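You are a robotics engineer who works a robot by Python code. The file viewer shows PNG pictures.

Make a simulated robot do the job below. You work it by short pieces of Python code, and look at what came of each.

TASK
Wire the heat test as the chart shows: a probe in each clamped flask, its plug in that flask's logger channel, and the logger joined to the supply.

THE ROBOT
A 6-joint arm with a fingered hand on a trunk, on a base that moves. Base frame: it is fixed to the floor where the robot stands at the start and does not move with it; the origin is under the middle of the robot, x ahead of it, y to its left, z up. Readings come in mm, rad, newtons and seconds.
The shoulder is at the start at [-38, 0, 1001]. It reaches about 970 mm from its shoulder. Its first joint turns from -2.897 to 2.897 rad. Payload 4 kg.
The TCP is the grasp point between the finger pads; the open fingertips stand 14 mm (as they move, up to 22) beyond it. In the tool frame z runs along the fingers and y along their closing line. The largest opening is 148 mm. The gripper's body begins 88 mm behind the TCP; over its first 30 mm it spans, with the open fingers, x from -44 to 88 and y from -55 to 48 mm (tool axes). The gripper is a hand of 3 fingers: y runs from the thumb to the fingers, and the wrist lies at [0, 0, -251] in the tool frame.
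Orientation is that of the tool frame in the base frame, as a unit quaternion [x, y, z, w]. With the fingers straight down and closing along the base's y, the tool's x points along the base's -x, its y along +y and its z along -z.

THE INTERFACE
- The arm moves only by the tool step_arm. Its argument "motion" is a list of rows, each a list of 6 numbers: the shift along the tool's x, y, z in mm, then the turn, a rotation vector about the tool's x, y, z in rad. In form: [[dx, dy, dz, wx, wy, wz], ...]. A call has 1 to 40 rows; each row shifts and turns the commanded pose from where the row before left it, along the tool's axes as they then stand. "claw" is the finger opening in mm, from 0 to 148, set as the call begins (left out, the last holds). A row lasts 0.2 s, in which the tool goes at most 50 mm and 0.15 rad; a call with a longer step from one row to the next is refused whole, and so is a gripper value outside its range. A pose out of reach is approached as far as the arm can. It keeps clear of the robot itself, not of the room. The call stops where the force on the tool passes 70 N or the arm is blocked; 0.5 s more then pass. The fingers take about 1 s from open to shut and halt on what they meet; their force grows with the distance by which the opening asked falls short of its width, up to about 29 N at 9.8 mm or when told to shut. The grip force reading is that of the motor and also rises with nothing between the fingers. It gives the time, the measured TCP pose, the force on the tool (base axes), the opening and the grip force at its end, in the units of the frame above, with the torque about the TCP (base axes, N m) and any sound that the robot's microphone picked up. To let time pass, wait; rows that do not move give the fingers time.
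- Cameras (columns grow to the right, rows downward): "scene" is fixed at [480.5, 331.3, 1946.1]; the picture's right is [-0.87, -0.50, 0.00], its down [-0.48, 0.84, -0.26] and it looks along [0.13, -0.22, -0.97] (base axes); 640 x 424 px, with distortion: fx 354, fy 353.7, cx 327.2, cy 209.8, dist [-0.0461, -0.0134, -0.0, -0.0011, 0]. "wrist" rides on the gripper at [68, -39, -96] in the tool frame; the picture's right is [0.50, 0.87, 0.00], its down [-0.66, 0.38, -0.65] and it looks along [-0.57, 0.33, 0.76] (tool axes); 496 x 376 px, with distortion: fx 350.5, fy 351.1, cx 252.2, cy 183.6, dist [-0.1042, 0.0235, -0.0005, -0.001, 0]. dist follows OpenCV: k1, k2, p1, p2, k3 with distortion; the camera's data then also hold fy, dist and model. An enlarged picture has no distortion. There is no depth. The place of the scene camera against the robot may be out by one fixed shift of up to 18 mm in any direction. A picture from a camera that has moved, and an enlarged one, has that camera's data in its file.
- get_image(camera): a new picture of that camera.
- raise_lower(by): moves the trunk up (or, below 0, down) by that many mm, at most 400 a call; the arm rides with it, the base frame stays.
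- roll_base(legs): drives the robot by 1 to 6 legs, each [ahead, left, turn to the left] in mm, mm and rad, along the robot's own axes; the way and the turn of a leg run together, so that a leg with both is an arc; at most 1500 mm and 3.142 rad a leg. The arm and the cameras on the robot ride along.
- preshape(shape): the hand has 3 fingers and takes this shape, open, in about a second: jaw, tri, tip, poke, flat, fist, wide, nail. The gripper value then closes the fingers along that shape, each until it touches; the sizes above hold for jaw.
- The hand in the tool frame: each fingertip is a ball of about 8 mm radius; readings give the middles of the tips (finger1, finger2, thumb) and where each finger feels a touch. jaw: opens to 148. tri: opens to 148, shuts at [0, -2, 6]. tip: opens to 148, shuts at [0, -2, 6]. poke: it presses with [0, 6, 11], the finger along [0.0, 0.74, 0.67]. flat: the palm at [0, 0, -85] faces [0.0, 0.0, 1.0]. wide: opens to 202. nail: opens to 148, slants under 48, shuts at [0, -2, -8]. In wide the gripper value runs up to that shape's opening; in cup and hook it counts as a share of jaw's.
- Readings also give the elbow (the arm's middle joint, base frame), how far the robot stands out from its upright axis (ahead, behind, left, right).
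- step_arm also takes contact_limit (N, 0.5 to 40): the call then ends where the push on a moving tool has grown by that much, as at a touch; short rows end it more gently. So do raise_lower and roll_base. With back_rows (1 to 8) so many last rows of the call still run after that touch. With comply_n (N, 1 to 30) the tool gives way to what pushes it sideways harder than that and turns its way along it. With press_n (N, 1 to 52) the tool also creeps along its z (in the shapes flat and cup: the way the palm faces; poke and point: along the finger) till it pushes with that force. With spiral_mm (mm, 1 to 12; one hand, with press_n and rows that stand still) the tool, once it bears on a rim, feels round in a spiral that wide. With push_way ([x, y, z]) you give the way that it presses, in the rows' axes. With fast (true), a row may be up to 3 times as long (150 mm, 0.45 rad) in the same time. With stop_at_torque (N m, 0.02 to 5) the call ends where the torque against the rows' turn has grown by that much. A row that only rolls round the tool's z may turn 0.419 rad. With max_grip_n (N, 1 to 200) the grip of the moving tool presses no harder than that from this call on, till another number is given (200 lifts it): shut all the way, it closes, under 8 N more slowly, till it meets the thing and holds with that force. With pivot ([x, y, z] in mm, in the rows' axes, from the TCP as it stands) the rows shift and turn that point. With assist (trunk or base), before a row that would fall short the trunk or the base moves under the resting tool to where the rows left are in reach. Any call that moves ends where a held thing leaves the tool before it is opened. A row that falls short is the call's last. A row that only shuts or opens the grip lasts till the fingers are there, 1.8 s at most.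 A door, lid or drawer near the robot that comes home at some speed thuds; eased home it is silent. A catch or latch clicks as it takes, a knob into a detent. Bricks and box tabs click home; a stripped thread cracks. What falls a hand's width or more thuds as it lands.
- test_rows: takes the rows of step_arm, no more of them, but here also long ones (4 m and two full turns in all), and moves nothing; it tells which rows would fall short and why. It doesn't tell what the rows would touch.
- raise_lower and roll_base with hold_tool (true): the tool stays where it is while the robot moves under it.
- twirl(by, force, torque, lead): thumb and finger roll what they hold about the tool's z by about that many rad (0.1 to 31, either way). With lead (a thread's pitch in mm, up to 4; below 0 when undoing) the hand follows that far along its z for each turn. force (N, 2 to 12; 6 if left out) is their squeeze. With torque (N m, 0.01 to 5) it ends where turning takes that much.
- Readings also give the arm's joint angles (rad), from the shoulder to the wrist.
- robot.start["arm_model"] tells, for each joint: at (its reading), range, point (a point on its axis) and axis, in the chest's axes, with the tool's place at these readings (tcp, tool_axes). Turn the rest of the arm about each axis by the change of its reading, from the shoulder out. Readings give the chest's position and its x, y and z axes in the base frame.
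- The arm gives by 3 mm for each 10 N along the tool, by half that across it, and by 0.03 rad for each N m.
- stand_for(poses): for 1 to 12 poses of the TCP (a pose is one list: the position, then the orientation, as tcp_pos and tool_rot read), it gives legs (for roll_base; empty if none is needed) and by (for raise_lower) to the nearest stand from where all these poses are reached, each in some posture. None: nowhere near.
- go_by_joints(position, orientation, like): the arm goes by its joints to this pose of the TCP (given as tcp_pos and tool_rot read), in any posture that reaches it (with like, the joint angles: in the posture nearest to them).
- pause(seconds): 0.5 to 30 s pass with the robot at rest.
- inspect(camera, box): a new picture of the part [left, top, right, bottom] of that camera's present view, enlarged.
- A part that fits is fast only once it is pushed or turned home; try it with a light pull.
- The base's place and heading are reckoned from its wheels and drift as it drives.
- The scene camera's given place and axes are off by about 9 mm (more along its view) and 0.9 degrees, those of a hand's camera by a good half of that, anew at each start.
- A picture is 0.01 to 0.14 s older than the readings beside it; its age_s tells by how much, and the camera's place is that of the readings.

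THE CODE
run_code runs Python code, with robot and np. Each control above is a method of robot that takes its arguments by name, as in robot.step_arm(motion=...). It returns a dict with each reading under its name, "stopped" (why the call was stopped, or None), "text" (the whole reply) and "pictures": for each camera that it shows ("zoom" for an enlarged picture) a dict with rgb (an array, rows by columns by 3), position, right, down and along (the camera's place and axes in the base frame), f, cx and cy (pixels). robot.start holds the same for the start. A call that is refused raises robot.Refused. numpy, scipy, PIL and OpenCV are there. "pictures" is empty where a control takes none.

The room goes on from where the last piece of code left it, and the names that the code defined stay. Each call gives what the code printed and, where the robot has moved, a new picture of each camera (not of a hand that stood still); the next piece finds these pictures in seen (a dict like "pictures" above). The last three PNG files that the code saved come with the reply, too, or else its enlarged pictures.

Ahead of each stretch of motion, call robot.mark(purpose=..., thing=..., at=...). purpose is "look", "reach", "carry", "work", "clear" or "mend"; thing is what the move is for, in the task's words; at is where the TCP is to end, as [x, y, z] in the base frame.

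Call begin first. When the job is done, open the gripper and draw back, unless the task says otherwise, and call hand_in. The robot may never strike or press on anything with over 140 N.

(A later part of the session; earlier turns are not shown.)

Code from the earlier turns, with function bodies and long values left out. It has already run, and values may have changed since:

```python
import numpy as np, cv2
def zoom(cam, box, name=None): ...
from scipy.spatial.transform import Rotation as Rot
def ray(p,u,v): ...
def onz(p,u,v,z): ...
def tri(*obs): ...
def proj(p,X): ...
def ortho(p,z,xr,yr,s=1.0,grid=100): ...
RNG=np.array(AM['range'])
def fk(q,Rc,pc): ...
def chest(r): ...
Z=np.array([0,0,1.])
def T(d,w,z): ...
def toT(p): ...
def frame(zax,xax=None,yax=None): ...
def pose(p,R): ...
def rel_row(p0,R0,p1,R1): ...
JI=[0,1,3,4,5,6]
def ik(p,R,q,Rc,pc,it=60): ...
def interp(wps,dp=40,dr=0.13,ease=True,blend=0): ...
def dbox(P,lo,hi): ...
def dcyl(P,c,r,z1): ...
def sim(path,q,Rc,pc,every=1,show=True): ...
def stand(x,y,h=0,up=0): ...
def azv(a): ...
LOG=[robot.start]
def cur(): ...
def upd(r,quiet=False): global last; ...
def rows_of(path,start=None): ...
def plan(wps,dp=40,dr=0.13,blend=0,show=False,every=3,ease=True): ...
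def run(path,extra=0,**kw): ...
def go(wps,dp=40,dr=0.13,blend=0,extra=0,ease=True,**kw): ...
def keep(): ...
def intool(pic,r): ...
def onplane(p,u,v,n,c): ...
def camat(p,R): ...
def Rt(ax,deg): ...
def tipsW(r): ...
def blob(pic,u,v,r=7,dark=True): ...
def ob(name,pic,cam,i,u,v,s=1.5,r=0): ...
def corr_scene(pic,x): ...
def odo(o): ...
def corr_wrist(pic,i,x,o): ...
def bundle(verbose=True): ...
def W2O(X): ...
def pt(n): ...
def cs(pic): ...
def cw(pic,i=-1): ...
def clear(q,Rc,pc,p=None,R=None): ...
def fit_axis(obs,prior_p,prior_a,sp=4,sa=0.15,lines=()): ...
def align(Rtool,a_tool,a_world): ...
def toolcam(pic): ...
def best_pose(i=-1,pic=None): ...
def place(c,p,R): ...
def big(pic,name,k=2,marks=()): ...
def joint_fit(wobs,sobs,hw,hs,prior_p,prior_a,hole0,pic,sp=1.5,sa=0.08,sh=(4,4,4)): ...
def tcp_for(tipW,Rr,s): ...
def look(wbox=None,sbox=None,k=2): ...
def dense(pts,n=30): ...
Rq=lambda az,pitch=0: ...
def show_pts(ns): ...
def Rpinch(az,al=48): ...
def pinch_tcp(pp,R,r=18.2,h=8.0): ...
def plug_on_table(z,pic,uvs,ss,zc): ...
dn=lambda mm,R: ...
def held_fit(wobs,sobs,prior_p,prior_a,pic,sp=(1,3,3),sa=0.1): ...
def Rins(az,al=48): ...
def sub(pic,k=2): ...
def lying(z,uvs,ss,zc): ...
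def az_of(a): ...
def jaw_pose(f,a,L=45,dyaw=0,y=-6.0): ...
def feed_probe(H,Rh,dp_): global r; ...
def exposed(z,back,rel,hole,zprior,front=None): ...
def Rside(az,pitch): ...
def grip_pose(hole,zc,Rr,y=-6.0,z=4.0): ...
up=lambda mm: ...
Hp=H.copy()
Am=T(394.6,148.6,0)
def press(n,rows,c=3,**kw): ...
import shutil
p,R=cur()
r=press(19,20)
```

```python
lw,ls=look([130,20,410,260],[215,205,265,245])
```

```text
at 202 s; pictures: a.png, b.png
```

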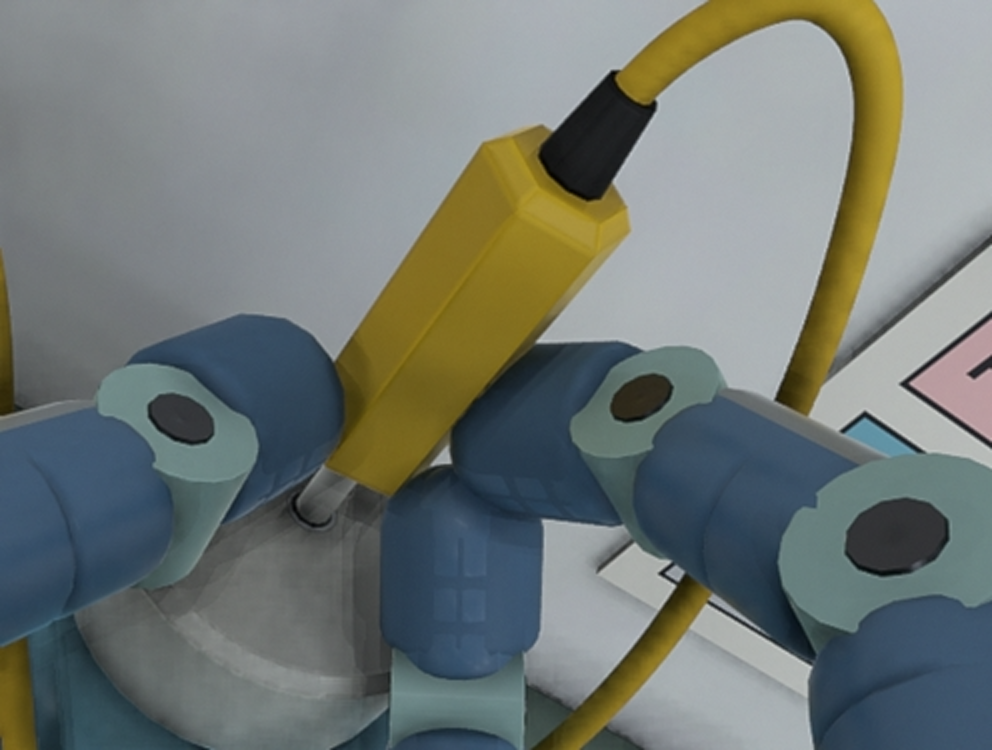

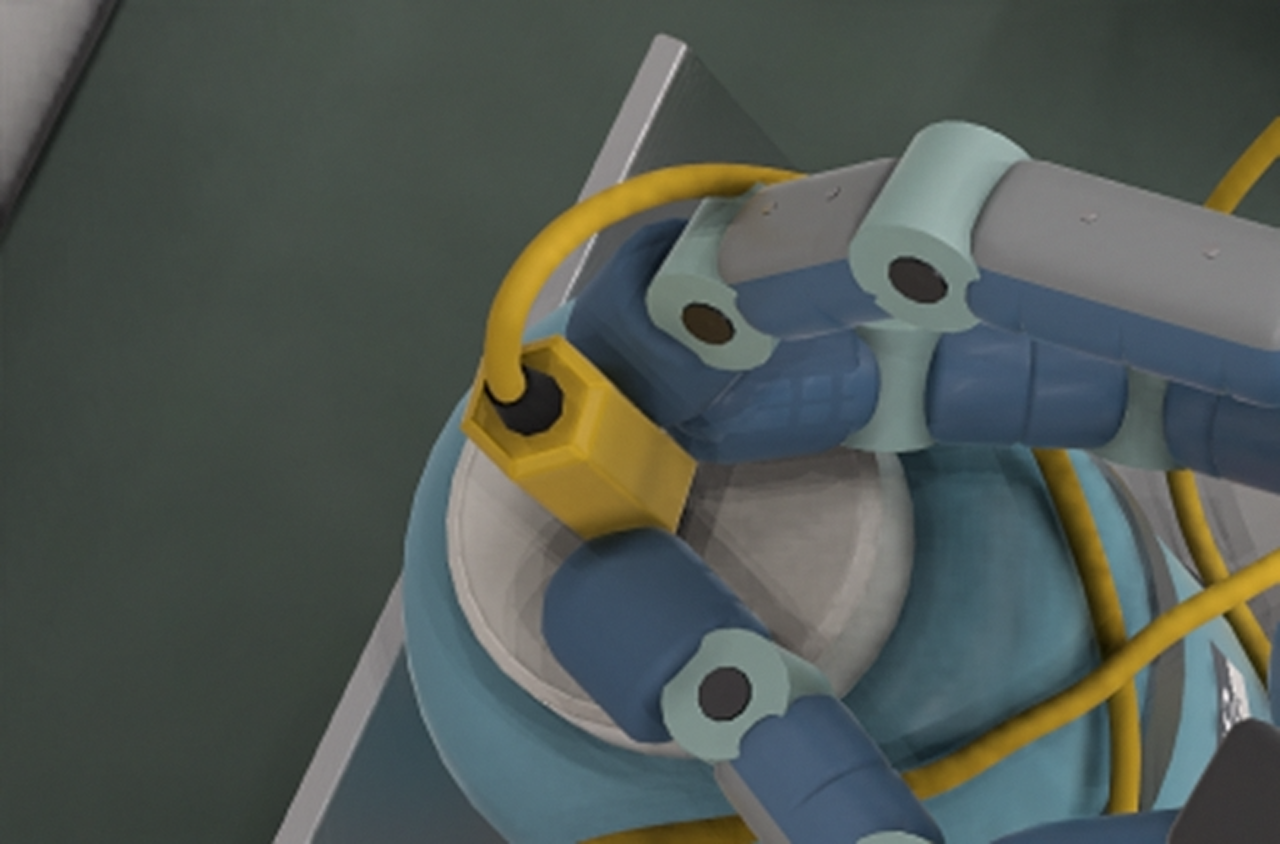

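```python
p,R=best_pose(-1,lw)
cW=cw(lw);cS=cs(ls)
h=onz(cW,314,508,1035.5);print('hole wrist',toT(h).round(1))
X2,e=tri((cW,637,88),(cS,508,385));print('tri relief end',toT(X2).round(1),e)
X3,e=tri((cW,572,178),(cS,531,402));print('tri handle back',toT(X3).round(1),e)
print('tool',R.T@(X3-p),R.T@(h-p), az_of(R[:,2]),np.degrees(np.arcsin(-R[2,2])))
for i in (62,71,77):
    r=LOG[i];pp_=np.array(r['tcp_pos']);RR=Rot.from_quat(r['tool_rot']).as_matrix()
    A={62:Hp,71:Am,77:X3}[i]
    print(i,RR.T@(np.array([A[0],A[1],pp_[2]])-pp_),az_of(RR[:,2]),np.degrees(np.arcsin(-RR[2,2])))
```

```text
hole wrist [ 389.8  387.8 1035.5]
tri relief end [ 391.1  388.4 1105.1] [0.3, 0.3]
tri handle back [ 391.4  388.7 1094.3] [0.3, 0.3]
tool [39.79 -4.45  5.19] [-18.43  -6.02  13.26] -8.250306897815214 9.315876600473093
62 [ 0.97 -6.85  5.29] -22.064145421399747 10.136451885883895
71 [ 0.86 -6.59  5.43] -34.39070404288648 9.901715456339765
77 [ 1.   -4.3   5.75] -8.106144471190337 9.772908361065232
at 202 s; pictures: none, as the robot has not moved
```

```python
Ab=T(390.3,388.3,0)
Rb_=Rside(-8,10)
pgb=grip_pose(Ab,1080.5,Rb_,y=-7.3,z=4.6)
p,R=cur()
robot.mark(purpose='mend',thing='probe in the blue flask',at=[float(v) for v in pgb])
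off=Z*3.5-azv(-8)*1.5
path=[(p+Z*9-azv(-8)*3,R),(p+Z*19+R[:,1]*1.0,R),(pgb+off,Rb_)]
r=run(path,claw=42)
lw,=look([150,60,390,300])
cW=cw(lw)
for zz in (1035.5,1049.3,1094.3,1105): print(zz,proj(cW,np.array([Ab[0],Ab[1],zz])).round(0))
p,R=best_pose(-1,lw);print(R.T@(np.array([Ab[0],Ab[1],p[2]])-p),np.degrees(np.arcsin(-R[2,2])))
```

```text
#79 t 203.1 stop: None | T [ 385.3  396.9 1078.8] | F [-0.2, 0.1, -1.2] M [-0.01, 0.01, -0.01] | gap 41.6 gf 0.0
   tips [[25.0, 14.3, 5.9], [-25.3, 15.4, 5.9], [0.0, -29.1, 5.7]] q [0.316, 0.223, 0.0, 1.899, 2.239, 0.796, -0.888]
    ["joints allow a turn about the tool's z of: [3.84, -2.094]", 'stops so far: 2']
1035.5 [[234. 487.]]
1049.3 [[270. 440.]]
1094.3 [[428. 231.]]
1105 [[479. 163.]]
[ 0.95 -8.21  5.4 ] 10.35658711066373
at 203 s; pictures: scene, wrist, a.png
```

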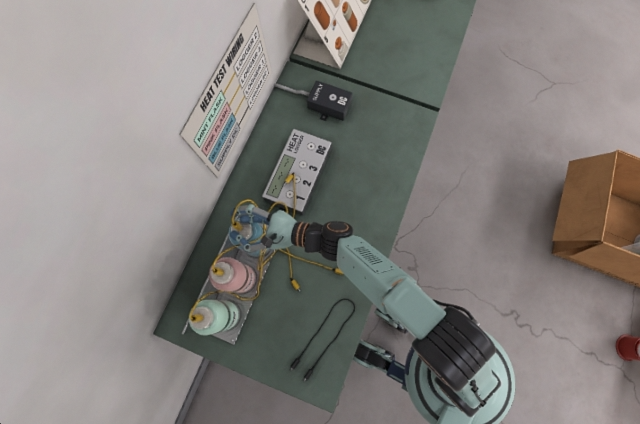

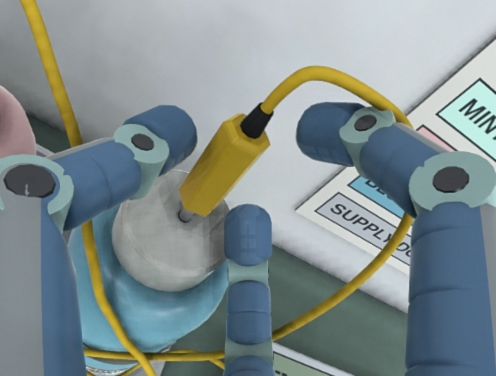

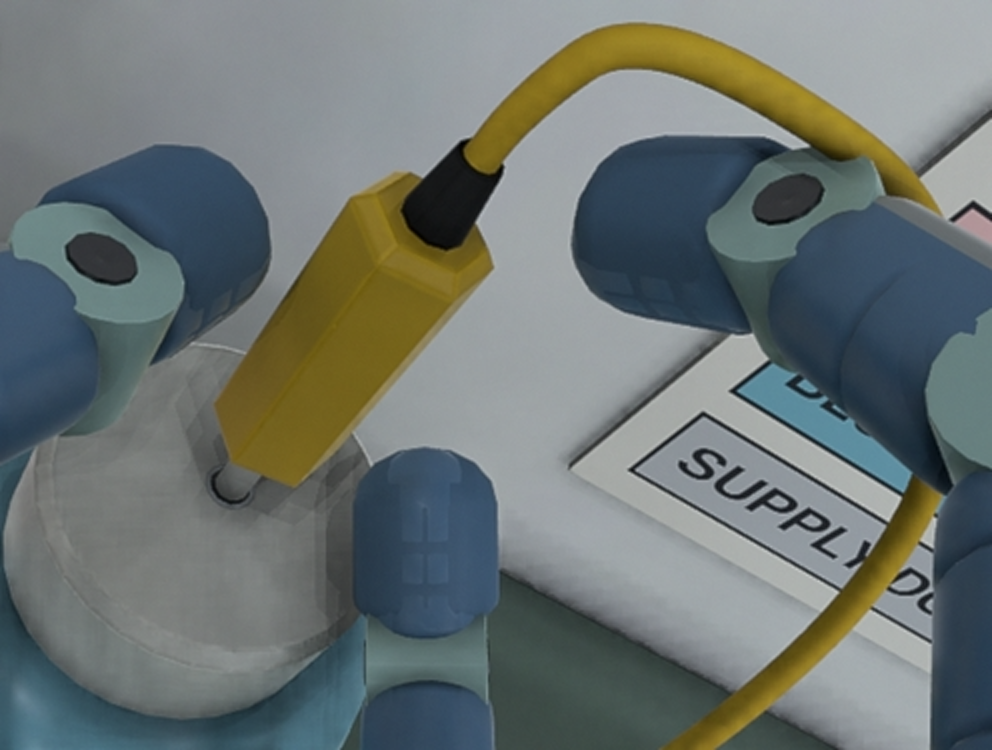

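```python
p,R=cur()
r=run([(p+Z*1+R@np.array([0,-0.6,1.1]),R)])
r=upd(robot.step_arm(motion=[[0]*6]*2,claw=0,max_grip_n=25))
print(r.get('touch'),cur()[1].T@np.array(r['force']),cur()[1].T@np.array(r['mean force']))
lw,=look([150,60,390,300])
p,R=best_pose(-1,lw);print(R.T@(np.array([Ab[0],Ab[1],p[2]])-p))
```

```text
#80 t 203.7 stop: None | T [ 386.9  396.3 1079.5] | F [-0.1, 1.1, -0.5] M [0.04, 0.04, 0.0] | gap 42.2 gf 0.1
   tips [[25.0, 14.3, 5.9], [-25.3, 15.4, 5.9], [0.0, -29.1, 5.7]] q [0.312, 0.223, 0.0, 1.895, 2.241, 0.791, -0.888]
    ["joints allow a turn about the tool's z of: [3.84, -2.094]", 'stops so far: 2']
#81 t 205.6 stop: None | T [ 386.8  396.7 1079.4] | F [0.0, -1.6, -0.4] M [-0.01, 0.0, -0.01] | gap 12.1 gf 3.8
   tips [[8.3, 3.8, 7.8], [-6.3, 3.9, 8.2], [0.5, -25.5, 6.7]] q [0.312, 0.223, 0.0, 1.895, 2.241, 0.791, -0.888]
    ['mean force: [-0.02, -0.08, -0.15]', 'touch: [-, [-3.2, 1.1, 5.2], [-0.7, -19.2, 2.7]]', "joints allow a turn about the tool's z of: [3.84, -2.094]", 'stops so far: 2']
[None, [-3.2, 1.1, 5.2], [-0.7, -19.2, 2.7]] [-0.47  1.54 -0.36] [-0.15  0.07 -0.01]
[ 0.65 -7.96  3.75]
at 206 s; pictures: scene, wrist, a.png
```

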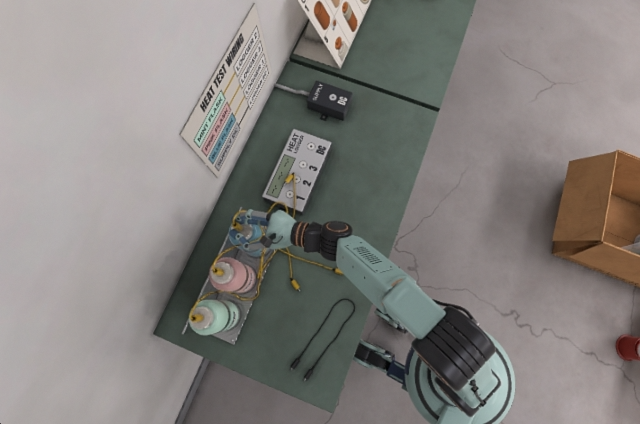

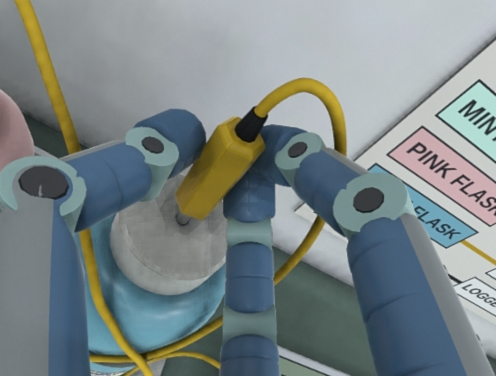

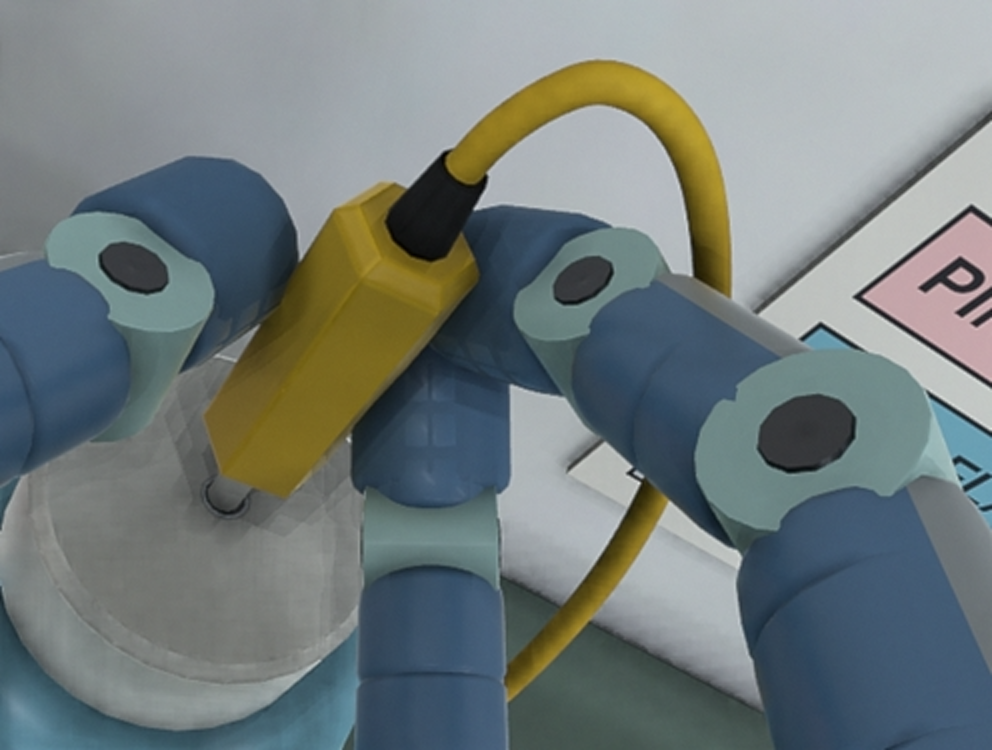

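```python
p,R=cur()
r=run([(p+R@np.array([0,-1.8,-0.5]),R)],claw=24)
r=upd(robot.step_arm(motion=[[0]*6]*2,claw=0,max_grip_n=25))
print(r.get('touch'),cur()[1].T@np.array(r['force']),cur()[1].T@np.array(r['mean force']))
lw,=look([150,60,390,300])
p,R=best_pose(-1,lw);print(R.T@(np.array([Ab[0],Ab[1],p[2]])-p))
```

```text
#82 t 206.6 stop: None | T [ 387.7  393.3 1079.6] | F [0.2, 1.1, 0.3] M [0.02, 0.0, 0.03] | gap 24.9 gf 0.0
   tips [[16.9, 9.5, 4.9], [-16.8, 9.2, 5.0], [0.3, -21.1, 5.9]] q [0.307, 0.222, 0.0, 1.901, 2.25, 0.789, -0.895]
    ['touch: [-, [-17.6, 3.3, 5.1], [-0.8, -15.1, 3.0]]', "joints allow a turn about the tool's z of: [3.84, -2.094]", 'stops so far: 2']
#83 t 207.6 stop: None | T [ 388.9  393.2 1080.2] | F [0.5, -0.8, 0.4] M [0.01, -0.02, -0.01] | gap 17.1 gf 0.1
   tips [[12.4, 6.4, 5.4], [-12.8, 8.2, 5.5], [-0.6, -20.9, 6.7]] q [0.309, 0.222, 0.0, 1.901, 2.248, 0.789, -0.895]
    ['mean force: [0.31, 0.59, 0.3]', 'touch: [-, [-13.5, 2.8, 3.4], [-0.8, -16.3, 3.1]]', "joints allow a turn about the tool's z of: [3.84, -2.094]", 'stops so far: 2']
[None, [-13.5, 2.8, 3.4], [-0.8, -16.3, 3.1]] [0.44 0.91 0.18] [ 0.38 -0.48  0.4 ]
[ 0.52 -5.62  3.01]
at 208 s; pictures: scene, wrist, a.png
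```

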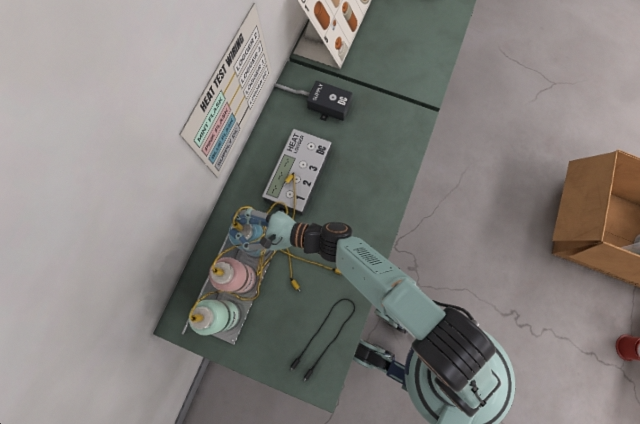

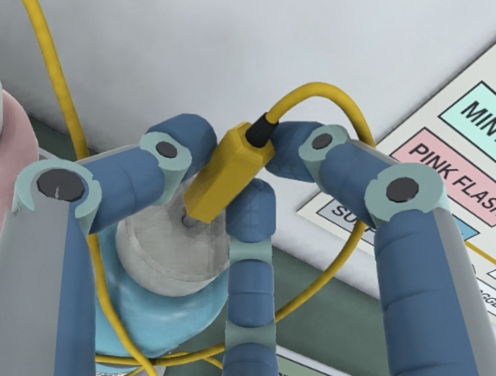

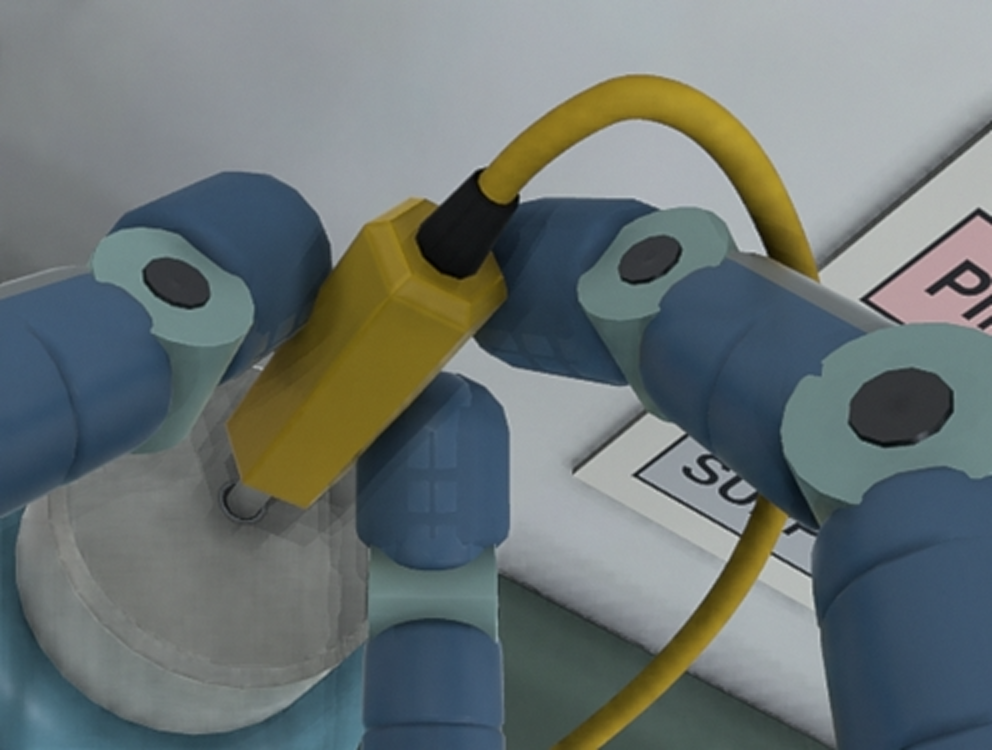

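```python
p,R=cur()
r=run([(p+R@np.array([0,0.3,-1.5]),R)],extra=2)
print(r.get('touch'),cur()[1].T@np.array(r['force']),cur()[1].T@np.array(r['mean force']))
lw,=look([150,60,390,300])
p,R=best_pose(-1,lw);print(R.T@(np.array([Ab[0],Ab[1],p[2]])-p))
```

```text
#84 t 208.9 stop: None | T [ 390.7  393.8 1079.6] | F [8.1, 1.4, -0.1] M [0.03, 0.0, -0.05] | gap 13.8 gf 24.9
   tips [[8.0, 4.1, 3.0], [-2.5, 5.2, 6.1], [0.1, -19.4, 5.5]] q [0.307, 0.222, 0.0, 1.899, 2.25, 0.789, -0.895]
    ['mean force: [4.72, 0.38, 0.02]', 'touch: [-, -, [0.2, -15.5, 2.4]]', "joints allow a turn about the tool's z of: [3.84, -2.094]", 'stops so far: 2']
[None, None, [0.2, -15.5, 2.4]] [1.38 0.88 8.06] [0.86 0.93 4.56]
[ 0.18 -5.83  1.18]
at 209 s; pictures: scene, wrist, a.png
```

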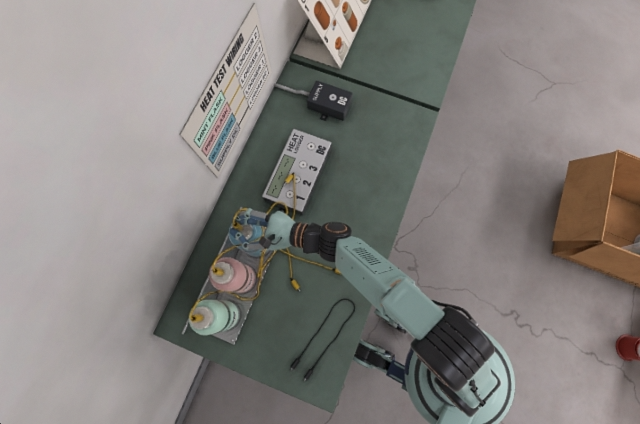

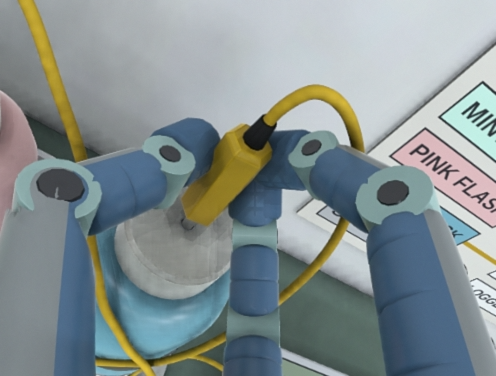

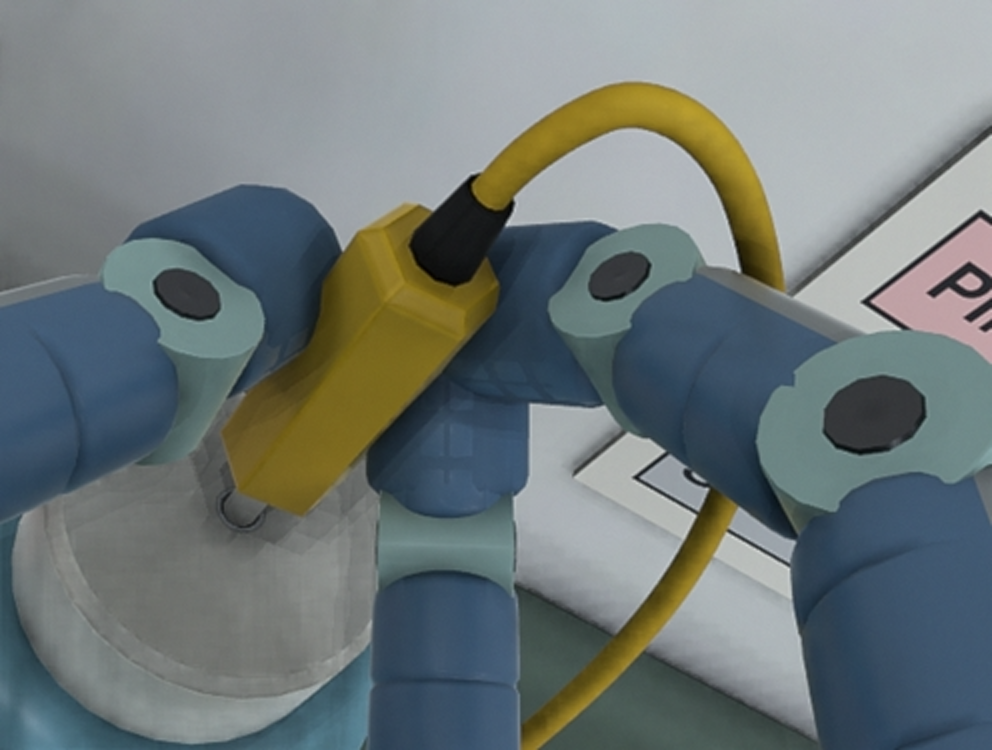

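```python
p,R=cur()
r=run([(p+R@np.array([0,0.5,-1.5]),R)],extra=1,claw=34)
lw,=look([150,60,390,300])
p,R=best_pose(-1,lw);print(R.T@(np.array([Ab[0],Ab[1],p[2]])-p))
cW=cw(lw)
for zz in (1035.5,1049.3,1094.3,1105): print(zz,proj(cW,np.array([Ab[0],Ab[1],zz])).round(0))
```

```text
#85 t 210.0 stop: None | T [ 385.1  396.5 1080.2] | F [0.8, 1.9, -0.3] M [-0.04, -0.03, 0.01] | gap 34.6 gf 0.1
   tips [[24.4, 12.9, 5.1], [-23.1, 13.1, 5.6], [0.3, -26.3, 5.8]] q [0.314, 0.215, 0.0, 1.909, 2.243, 0.796, -0.892]
    ["joints allow a turn about the tool's z of: [3.84, -2.094]", 'stops so far: 2']
[ 1.23 -6.9   6.91]
1035.5 [[247. 480.]]
1049.3 [[283. 434.]]
1094.3 [[440. 230.]]
1105 [[491. 164.]]
at 210 s; pictures: scene, wrist, a.png
```

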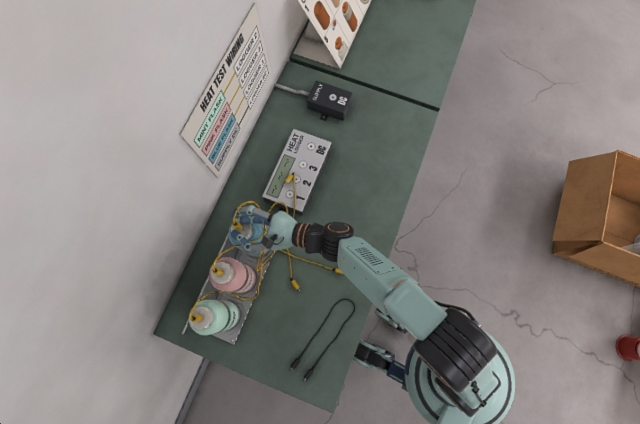

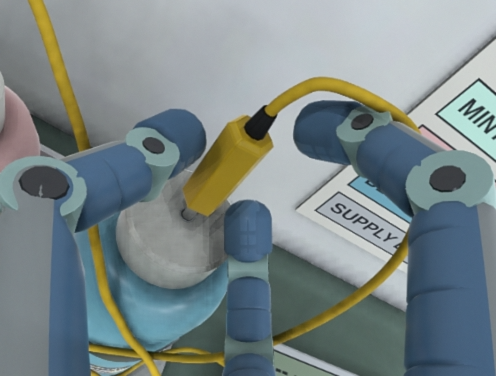

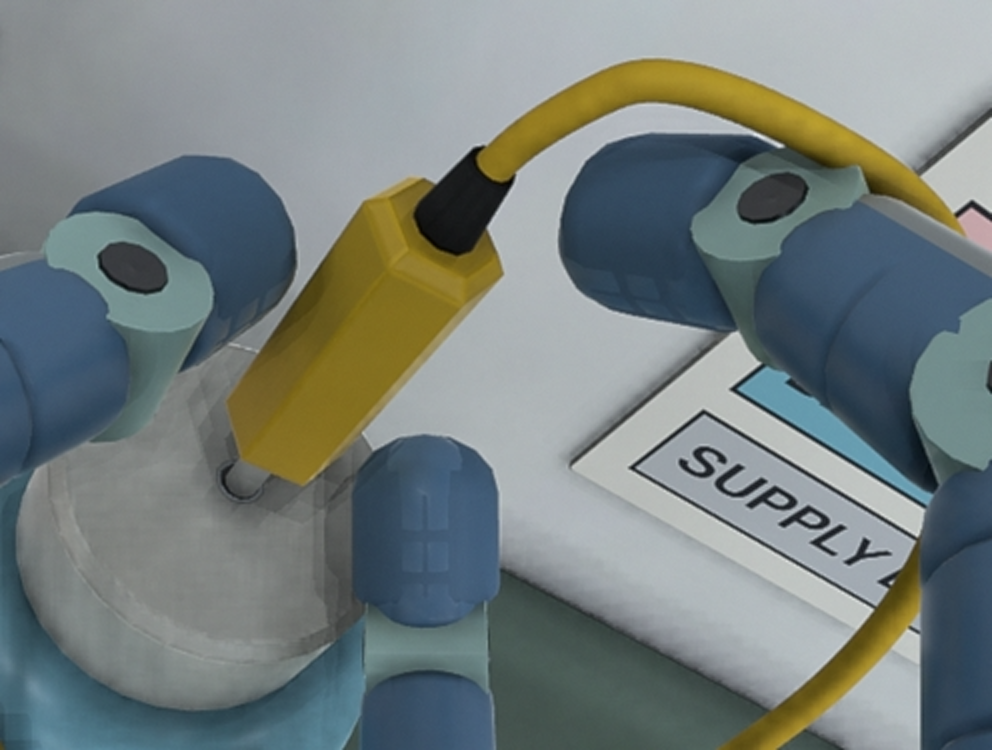

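```python
p,R=cur()
r=run([(p+R@np.array([-0.3,1.0,1.6]),R)],extra=1)
lw,=look([150,60,390,300])
p,R=best_pose(-1,lw);print(R.T@(np.array([Ab[0],Ab[1],p[2]])-p))
```

```text
#86 t 211.1 stop: None | T [ 385.3  395.3 1079.4] | F [-0.9, 0.6, -0.4] M [-0.01, 0.01, 0.0] | gap 32.6 gf 0.0
   tips [[22.1, 13.0, 6.1], [-21.7, 12.7, 5.8], [-0.6, -24.8, 6.2]] q [0.314, 0.22, 0.0, 1.904, 2.243, 0.794, -0.892]
    ["joints allow a turn about the tool's z of: [3.84, -2.094]", 'stops so far: 2']
[ 0.96 -6.29  5.44]
at 211 s; pictures: scene, wrist, a.png
```

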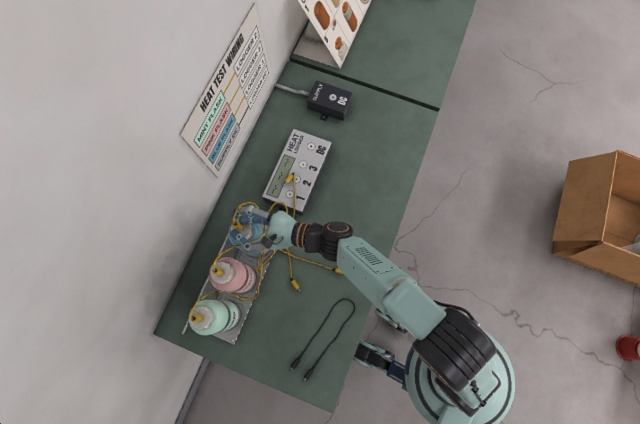

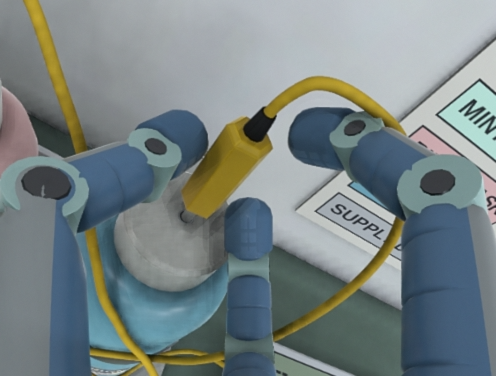

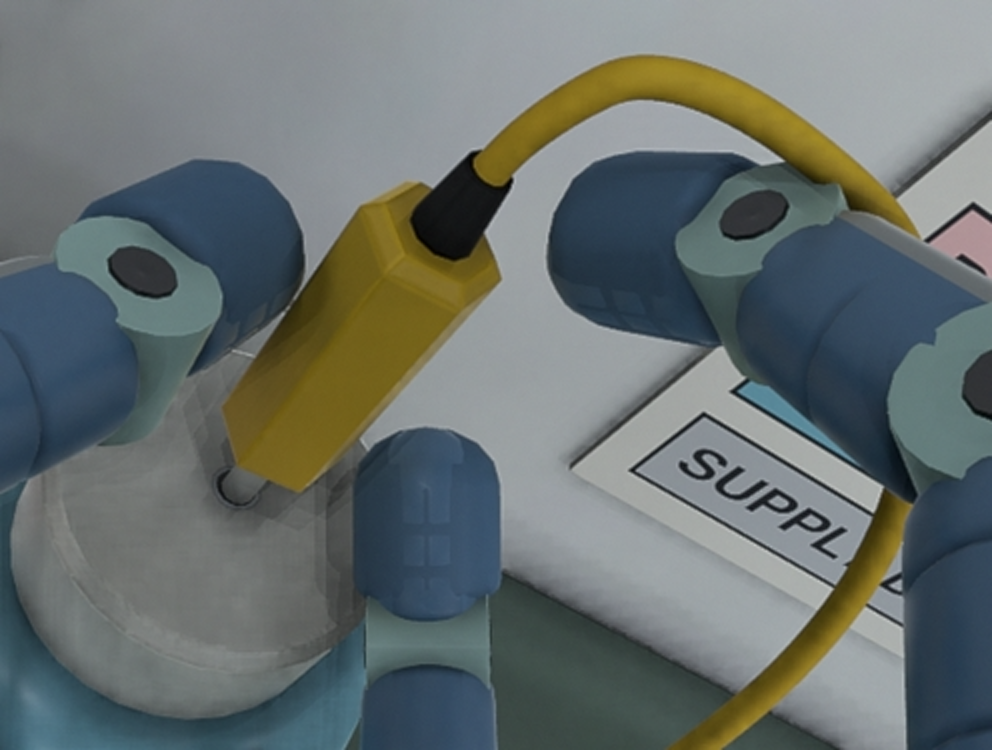

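```python
r=upd(robot.step_arm(motion=[[0]*6]*2,claw=0,max_grip_n=25))
if r['gripper_force']<10: r=upd(robot.step_arm(motion=[[0]*6]*3))
print(r.get('touch'),cur()[1].T@np.array(r['force']),cur()[1].T@np.array(r['mean force']))
lw,=look([150,60,390,300])
```

```text
#87 t 212.4 stop: None | T [ 385.8  395.7 1079.6] | F [0.1, 0.6, 0.7] M [-0.04, 0.0, 0.02] | gap 18.5 gf 21.3
   tips [[8.2, 5.0, 6.6], [-12.1, 6.9, 6.4], [-0.4, -23.9, 5.8]] q [0.314, 0.22, 0.0, 1.902, 2.241, 0.794, -0.89]
    ['mean force: [-0.4, 0.83, -0.01]', 'touch: [[7.8, -0.6, 2.9], [-12.5, -0.6, 5.7], [-0.6, -18.6, 3.5]]', "joints allow a turn about the tool's z of: [3.84, -2.094]", 'stops so far: 2']
[[7.8, -0.6, 2.9], [-12.5, -0.6, 5.7], [-0.6, -18.6, 3.5]] [ 0.73 -0.55  0.14] [-0.04 -0.91 -0.15]
at 213 s; pictures: scene, wrist, a.png
```

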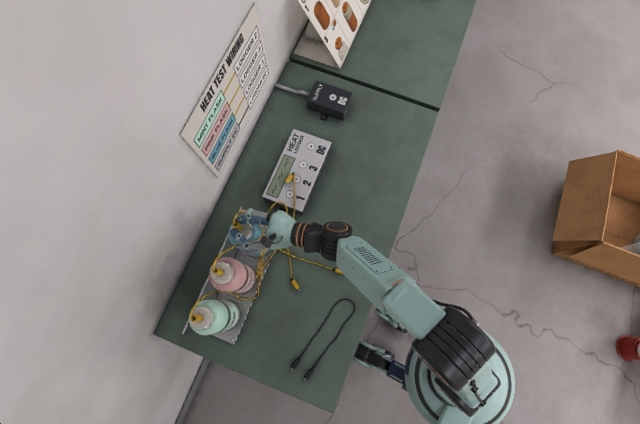

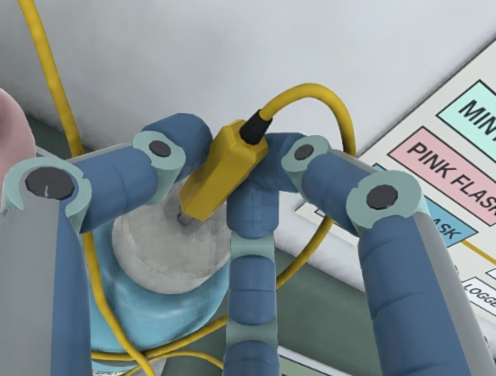

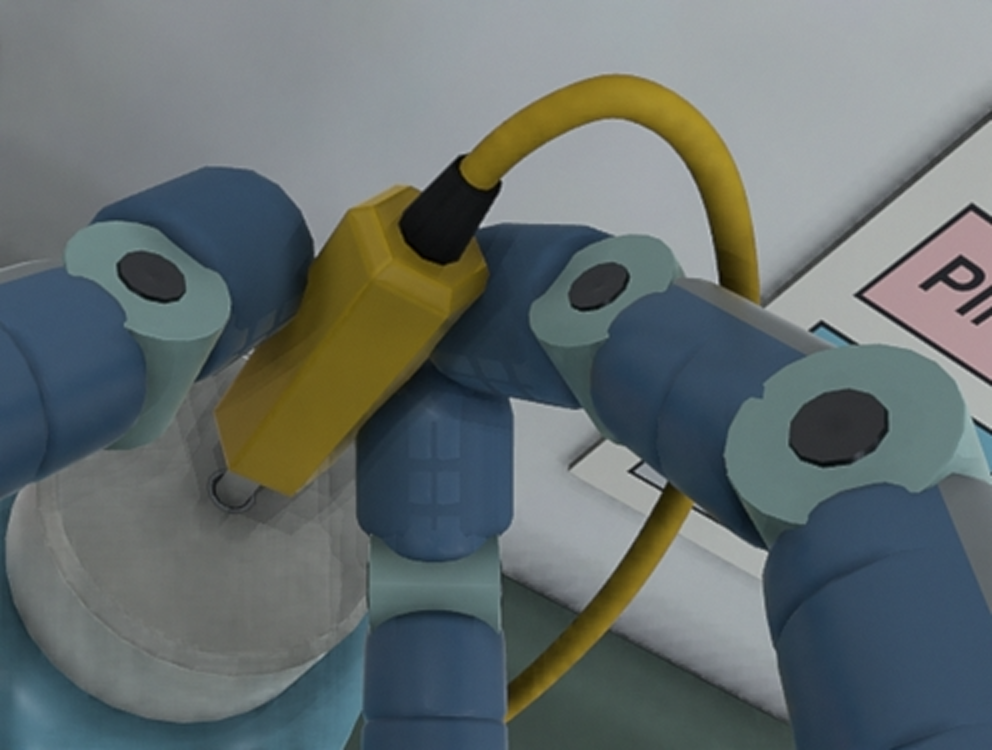

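```python
p,R=cur()
robot.mark(purpose='work',thing='probe in the blue flask',at=[float(v) for v in p-Z*15])
r=press(19,13,c=5)
print(r.get('touch'),cur()[1].T@np.array(r['force']))
lw,=look([150,60,390,300])
```

```text
#88 t 215.5 stop: None | T [ 390.1  395.6 1061.5] | F [5.0, -0.2, 12.6] M [0.09, 0.05, -0.06] | gap 16.8 gf 25.1
   tips [[7.3, 1.2, 4.2], [-2.0, 3.7, 2.1], [-0.6, -20.7, 5.2]] q [0.307, 0.26, 0.0, 1.906, 2.288, 0.826, -0.944]
    ['mean force: [6.0, 1.04, 11.2]', 'touch: [-, [-27.3, 10.6, -9.0], [-0.1, -17.3, 1.8]]', "joints allow a turn about the tool's z of: [3.84, -1.92]", 'heard: snap', 'stops so far: 2']
[None, [-27.3, 10.6, -9.0], [-0.1, -17.3, 1.8]] [13.23  1.49  2.54]
at 216 s; pictures: scene, wrist, a.png
```

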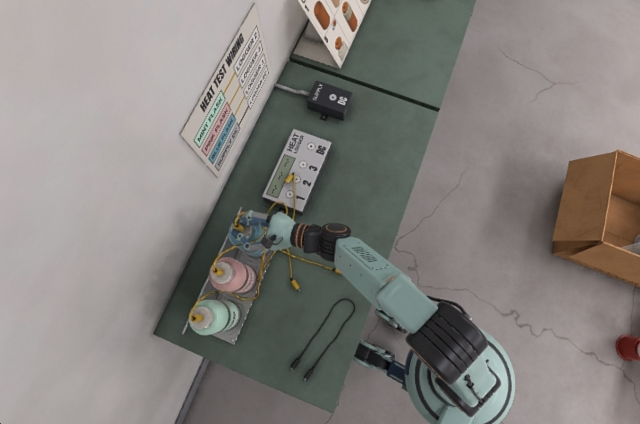

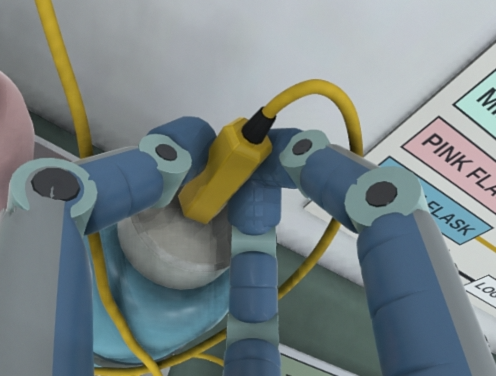

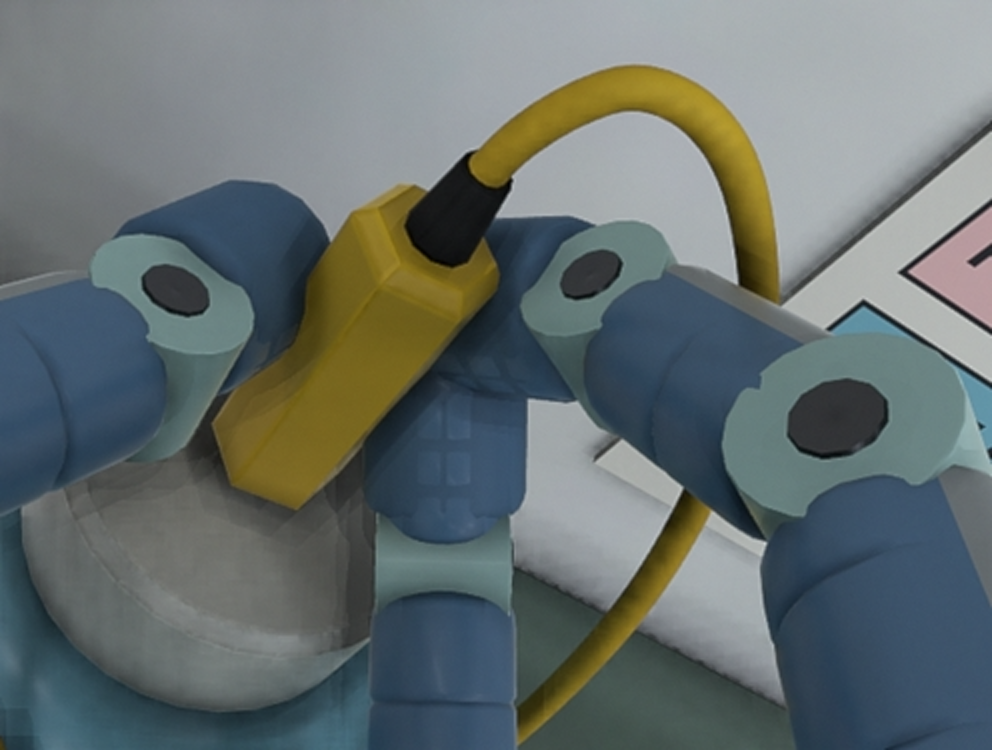

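```python
print(RNG, JI)
ls,=look(None,[185,165,365,345]);shutil.copy('b.png','c.png')
lsB,=look(None,[275,255,355,305]);shutil.copy('b.png','d.png')
lsC,=look(None,[265,160,325,205])
```

```text
[[-2.86  2.86]
 [-1.47  2.06]
 [ 0.    0.  ]
 [ 0.03  2.57]
 [-2.86  2.86]
 [-2.01  2.01]
 [-3.    3.  ]] [0, 1, 3, 4, 5, 6]
at 216 s; pictures: c.png, d.png, b.png
```

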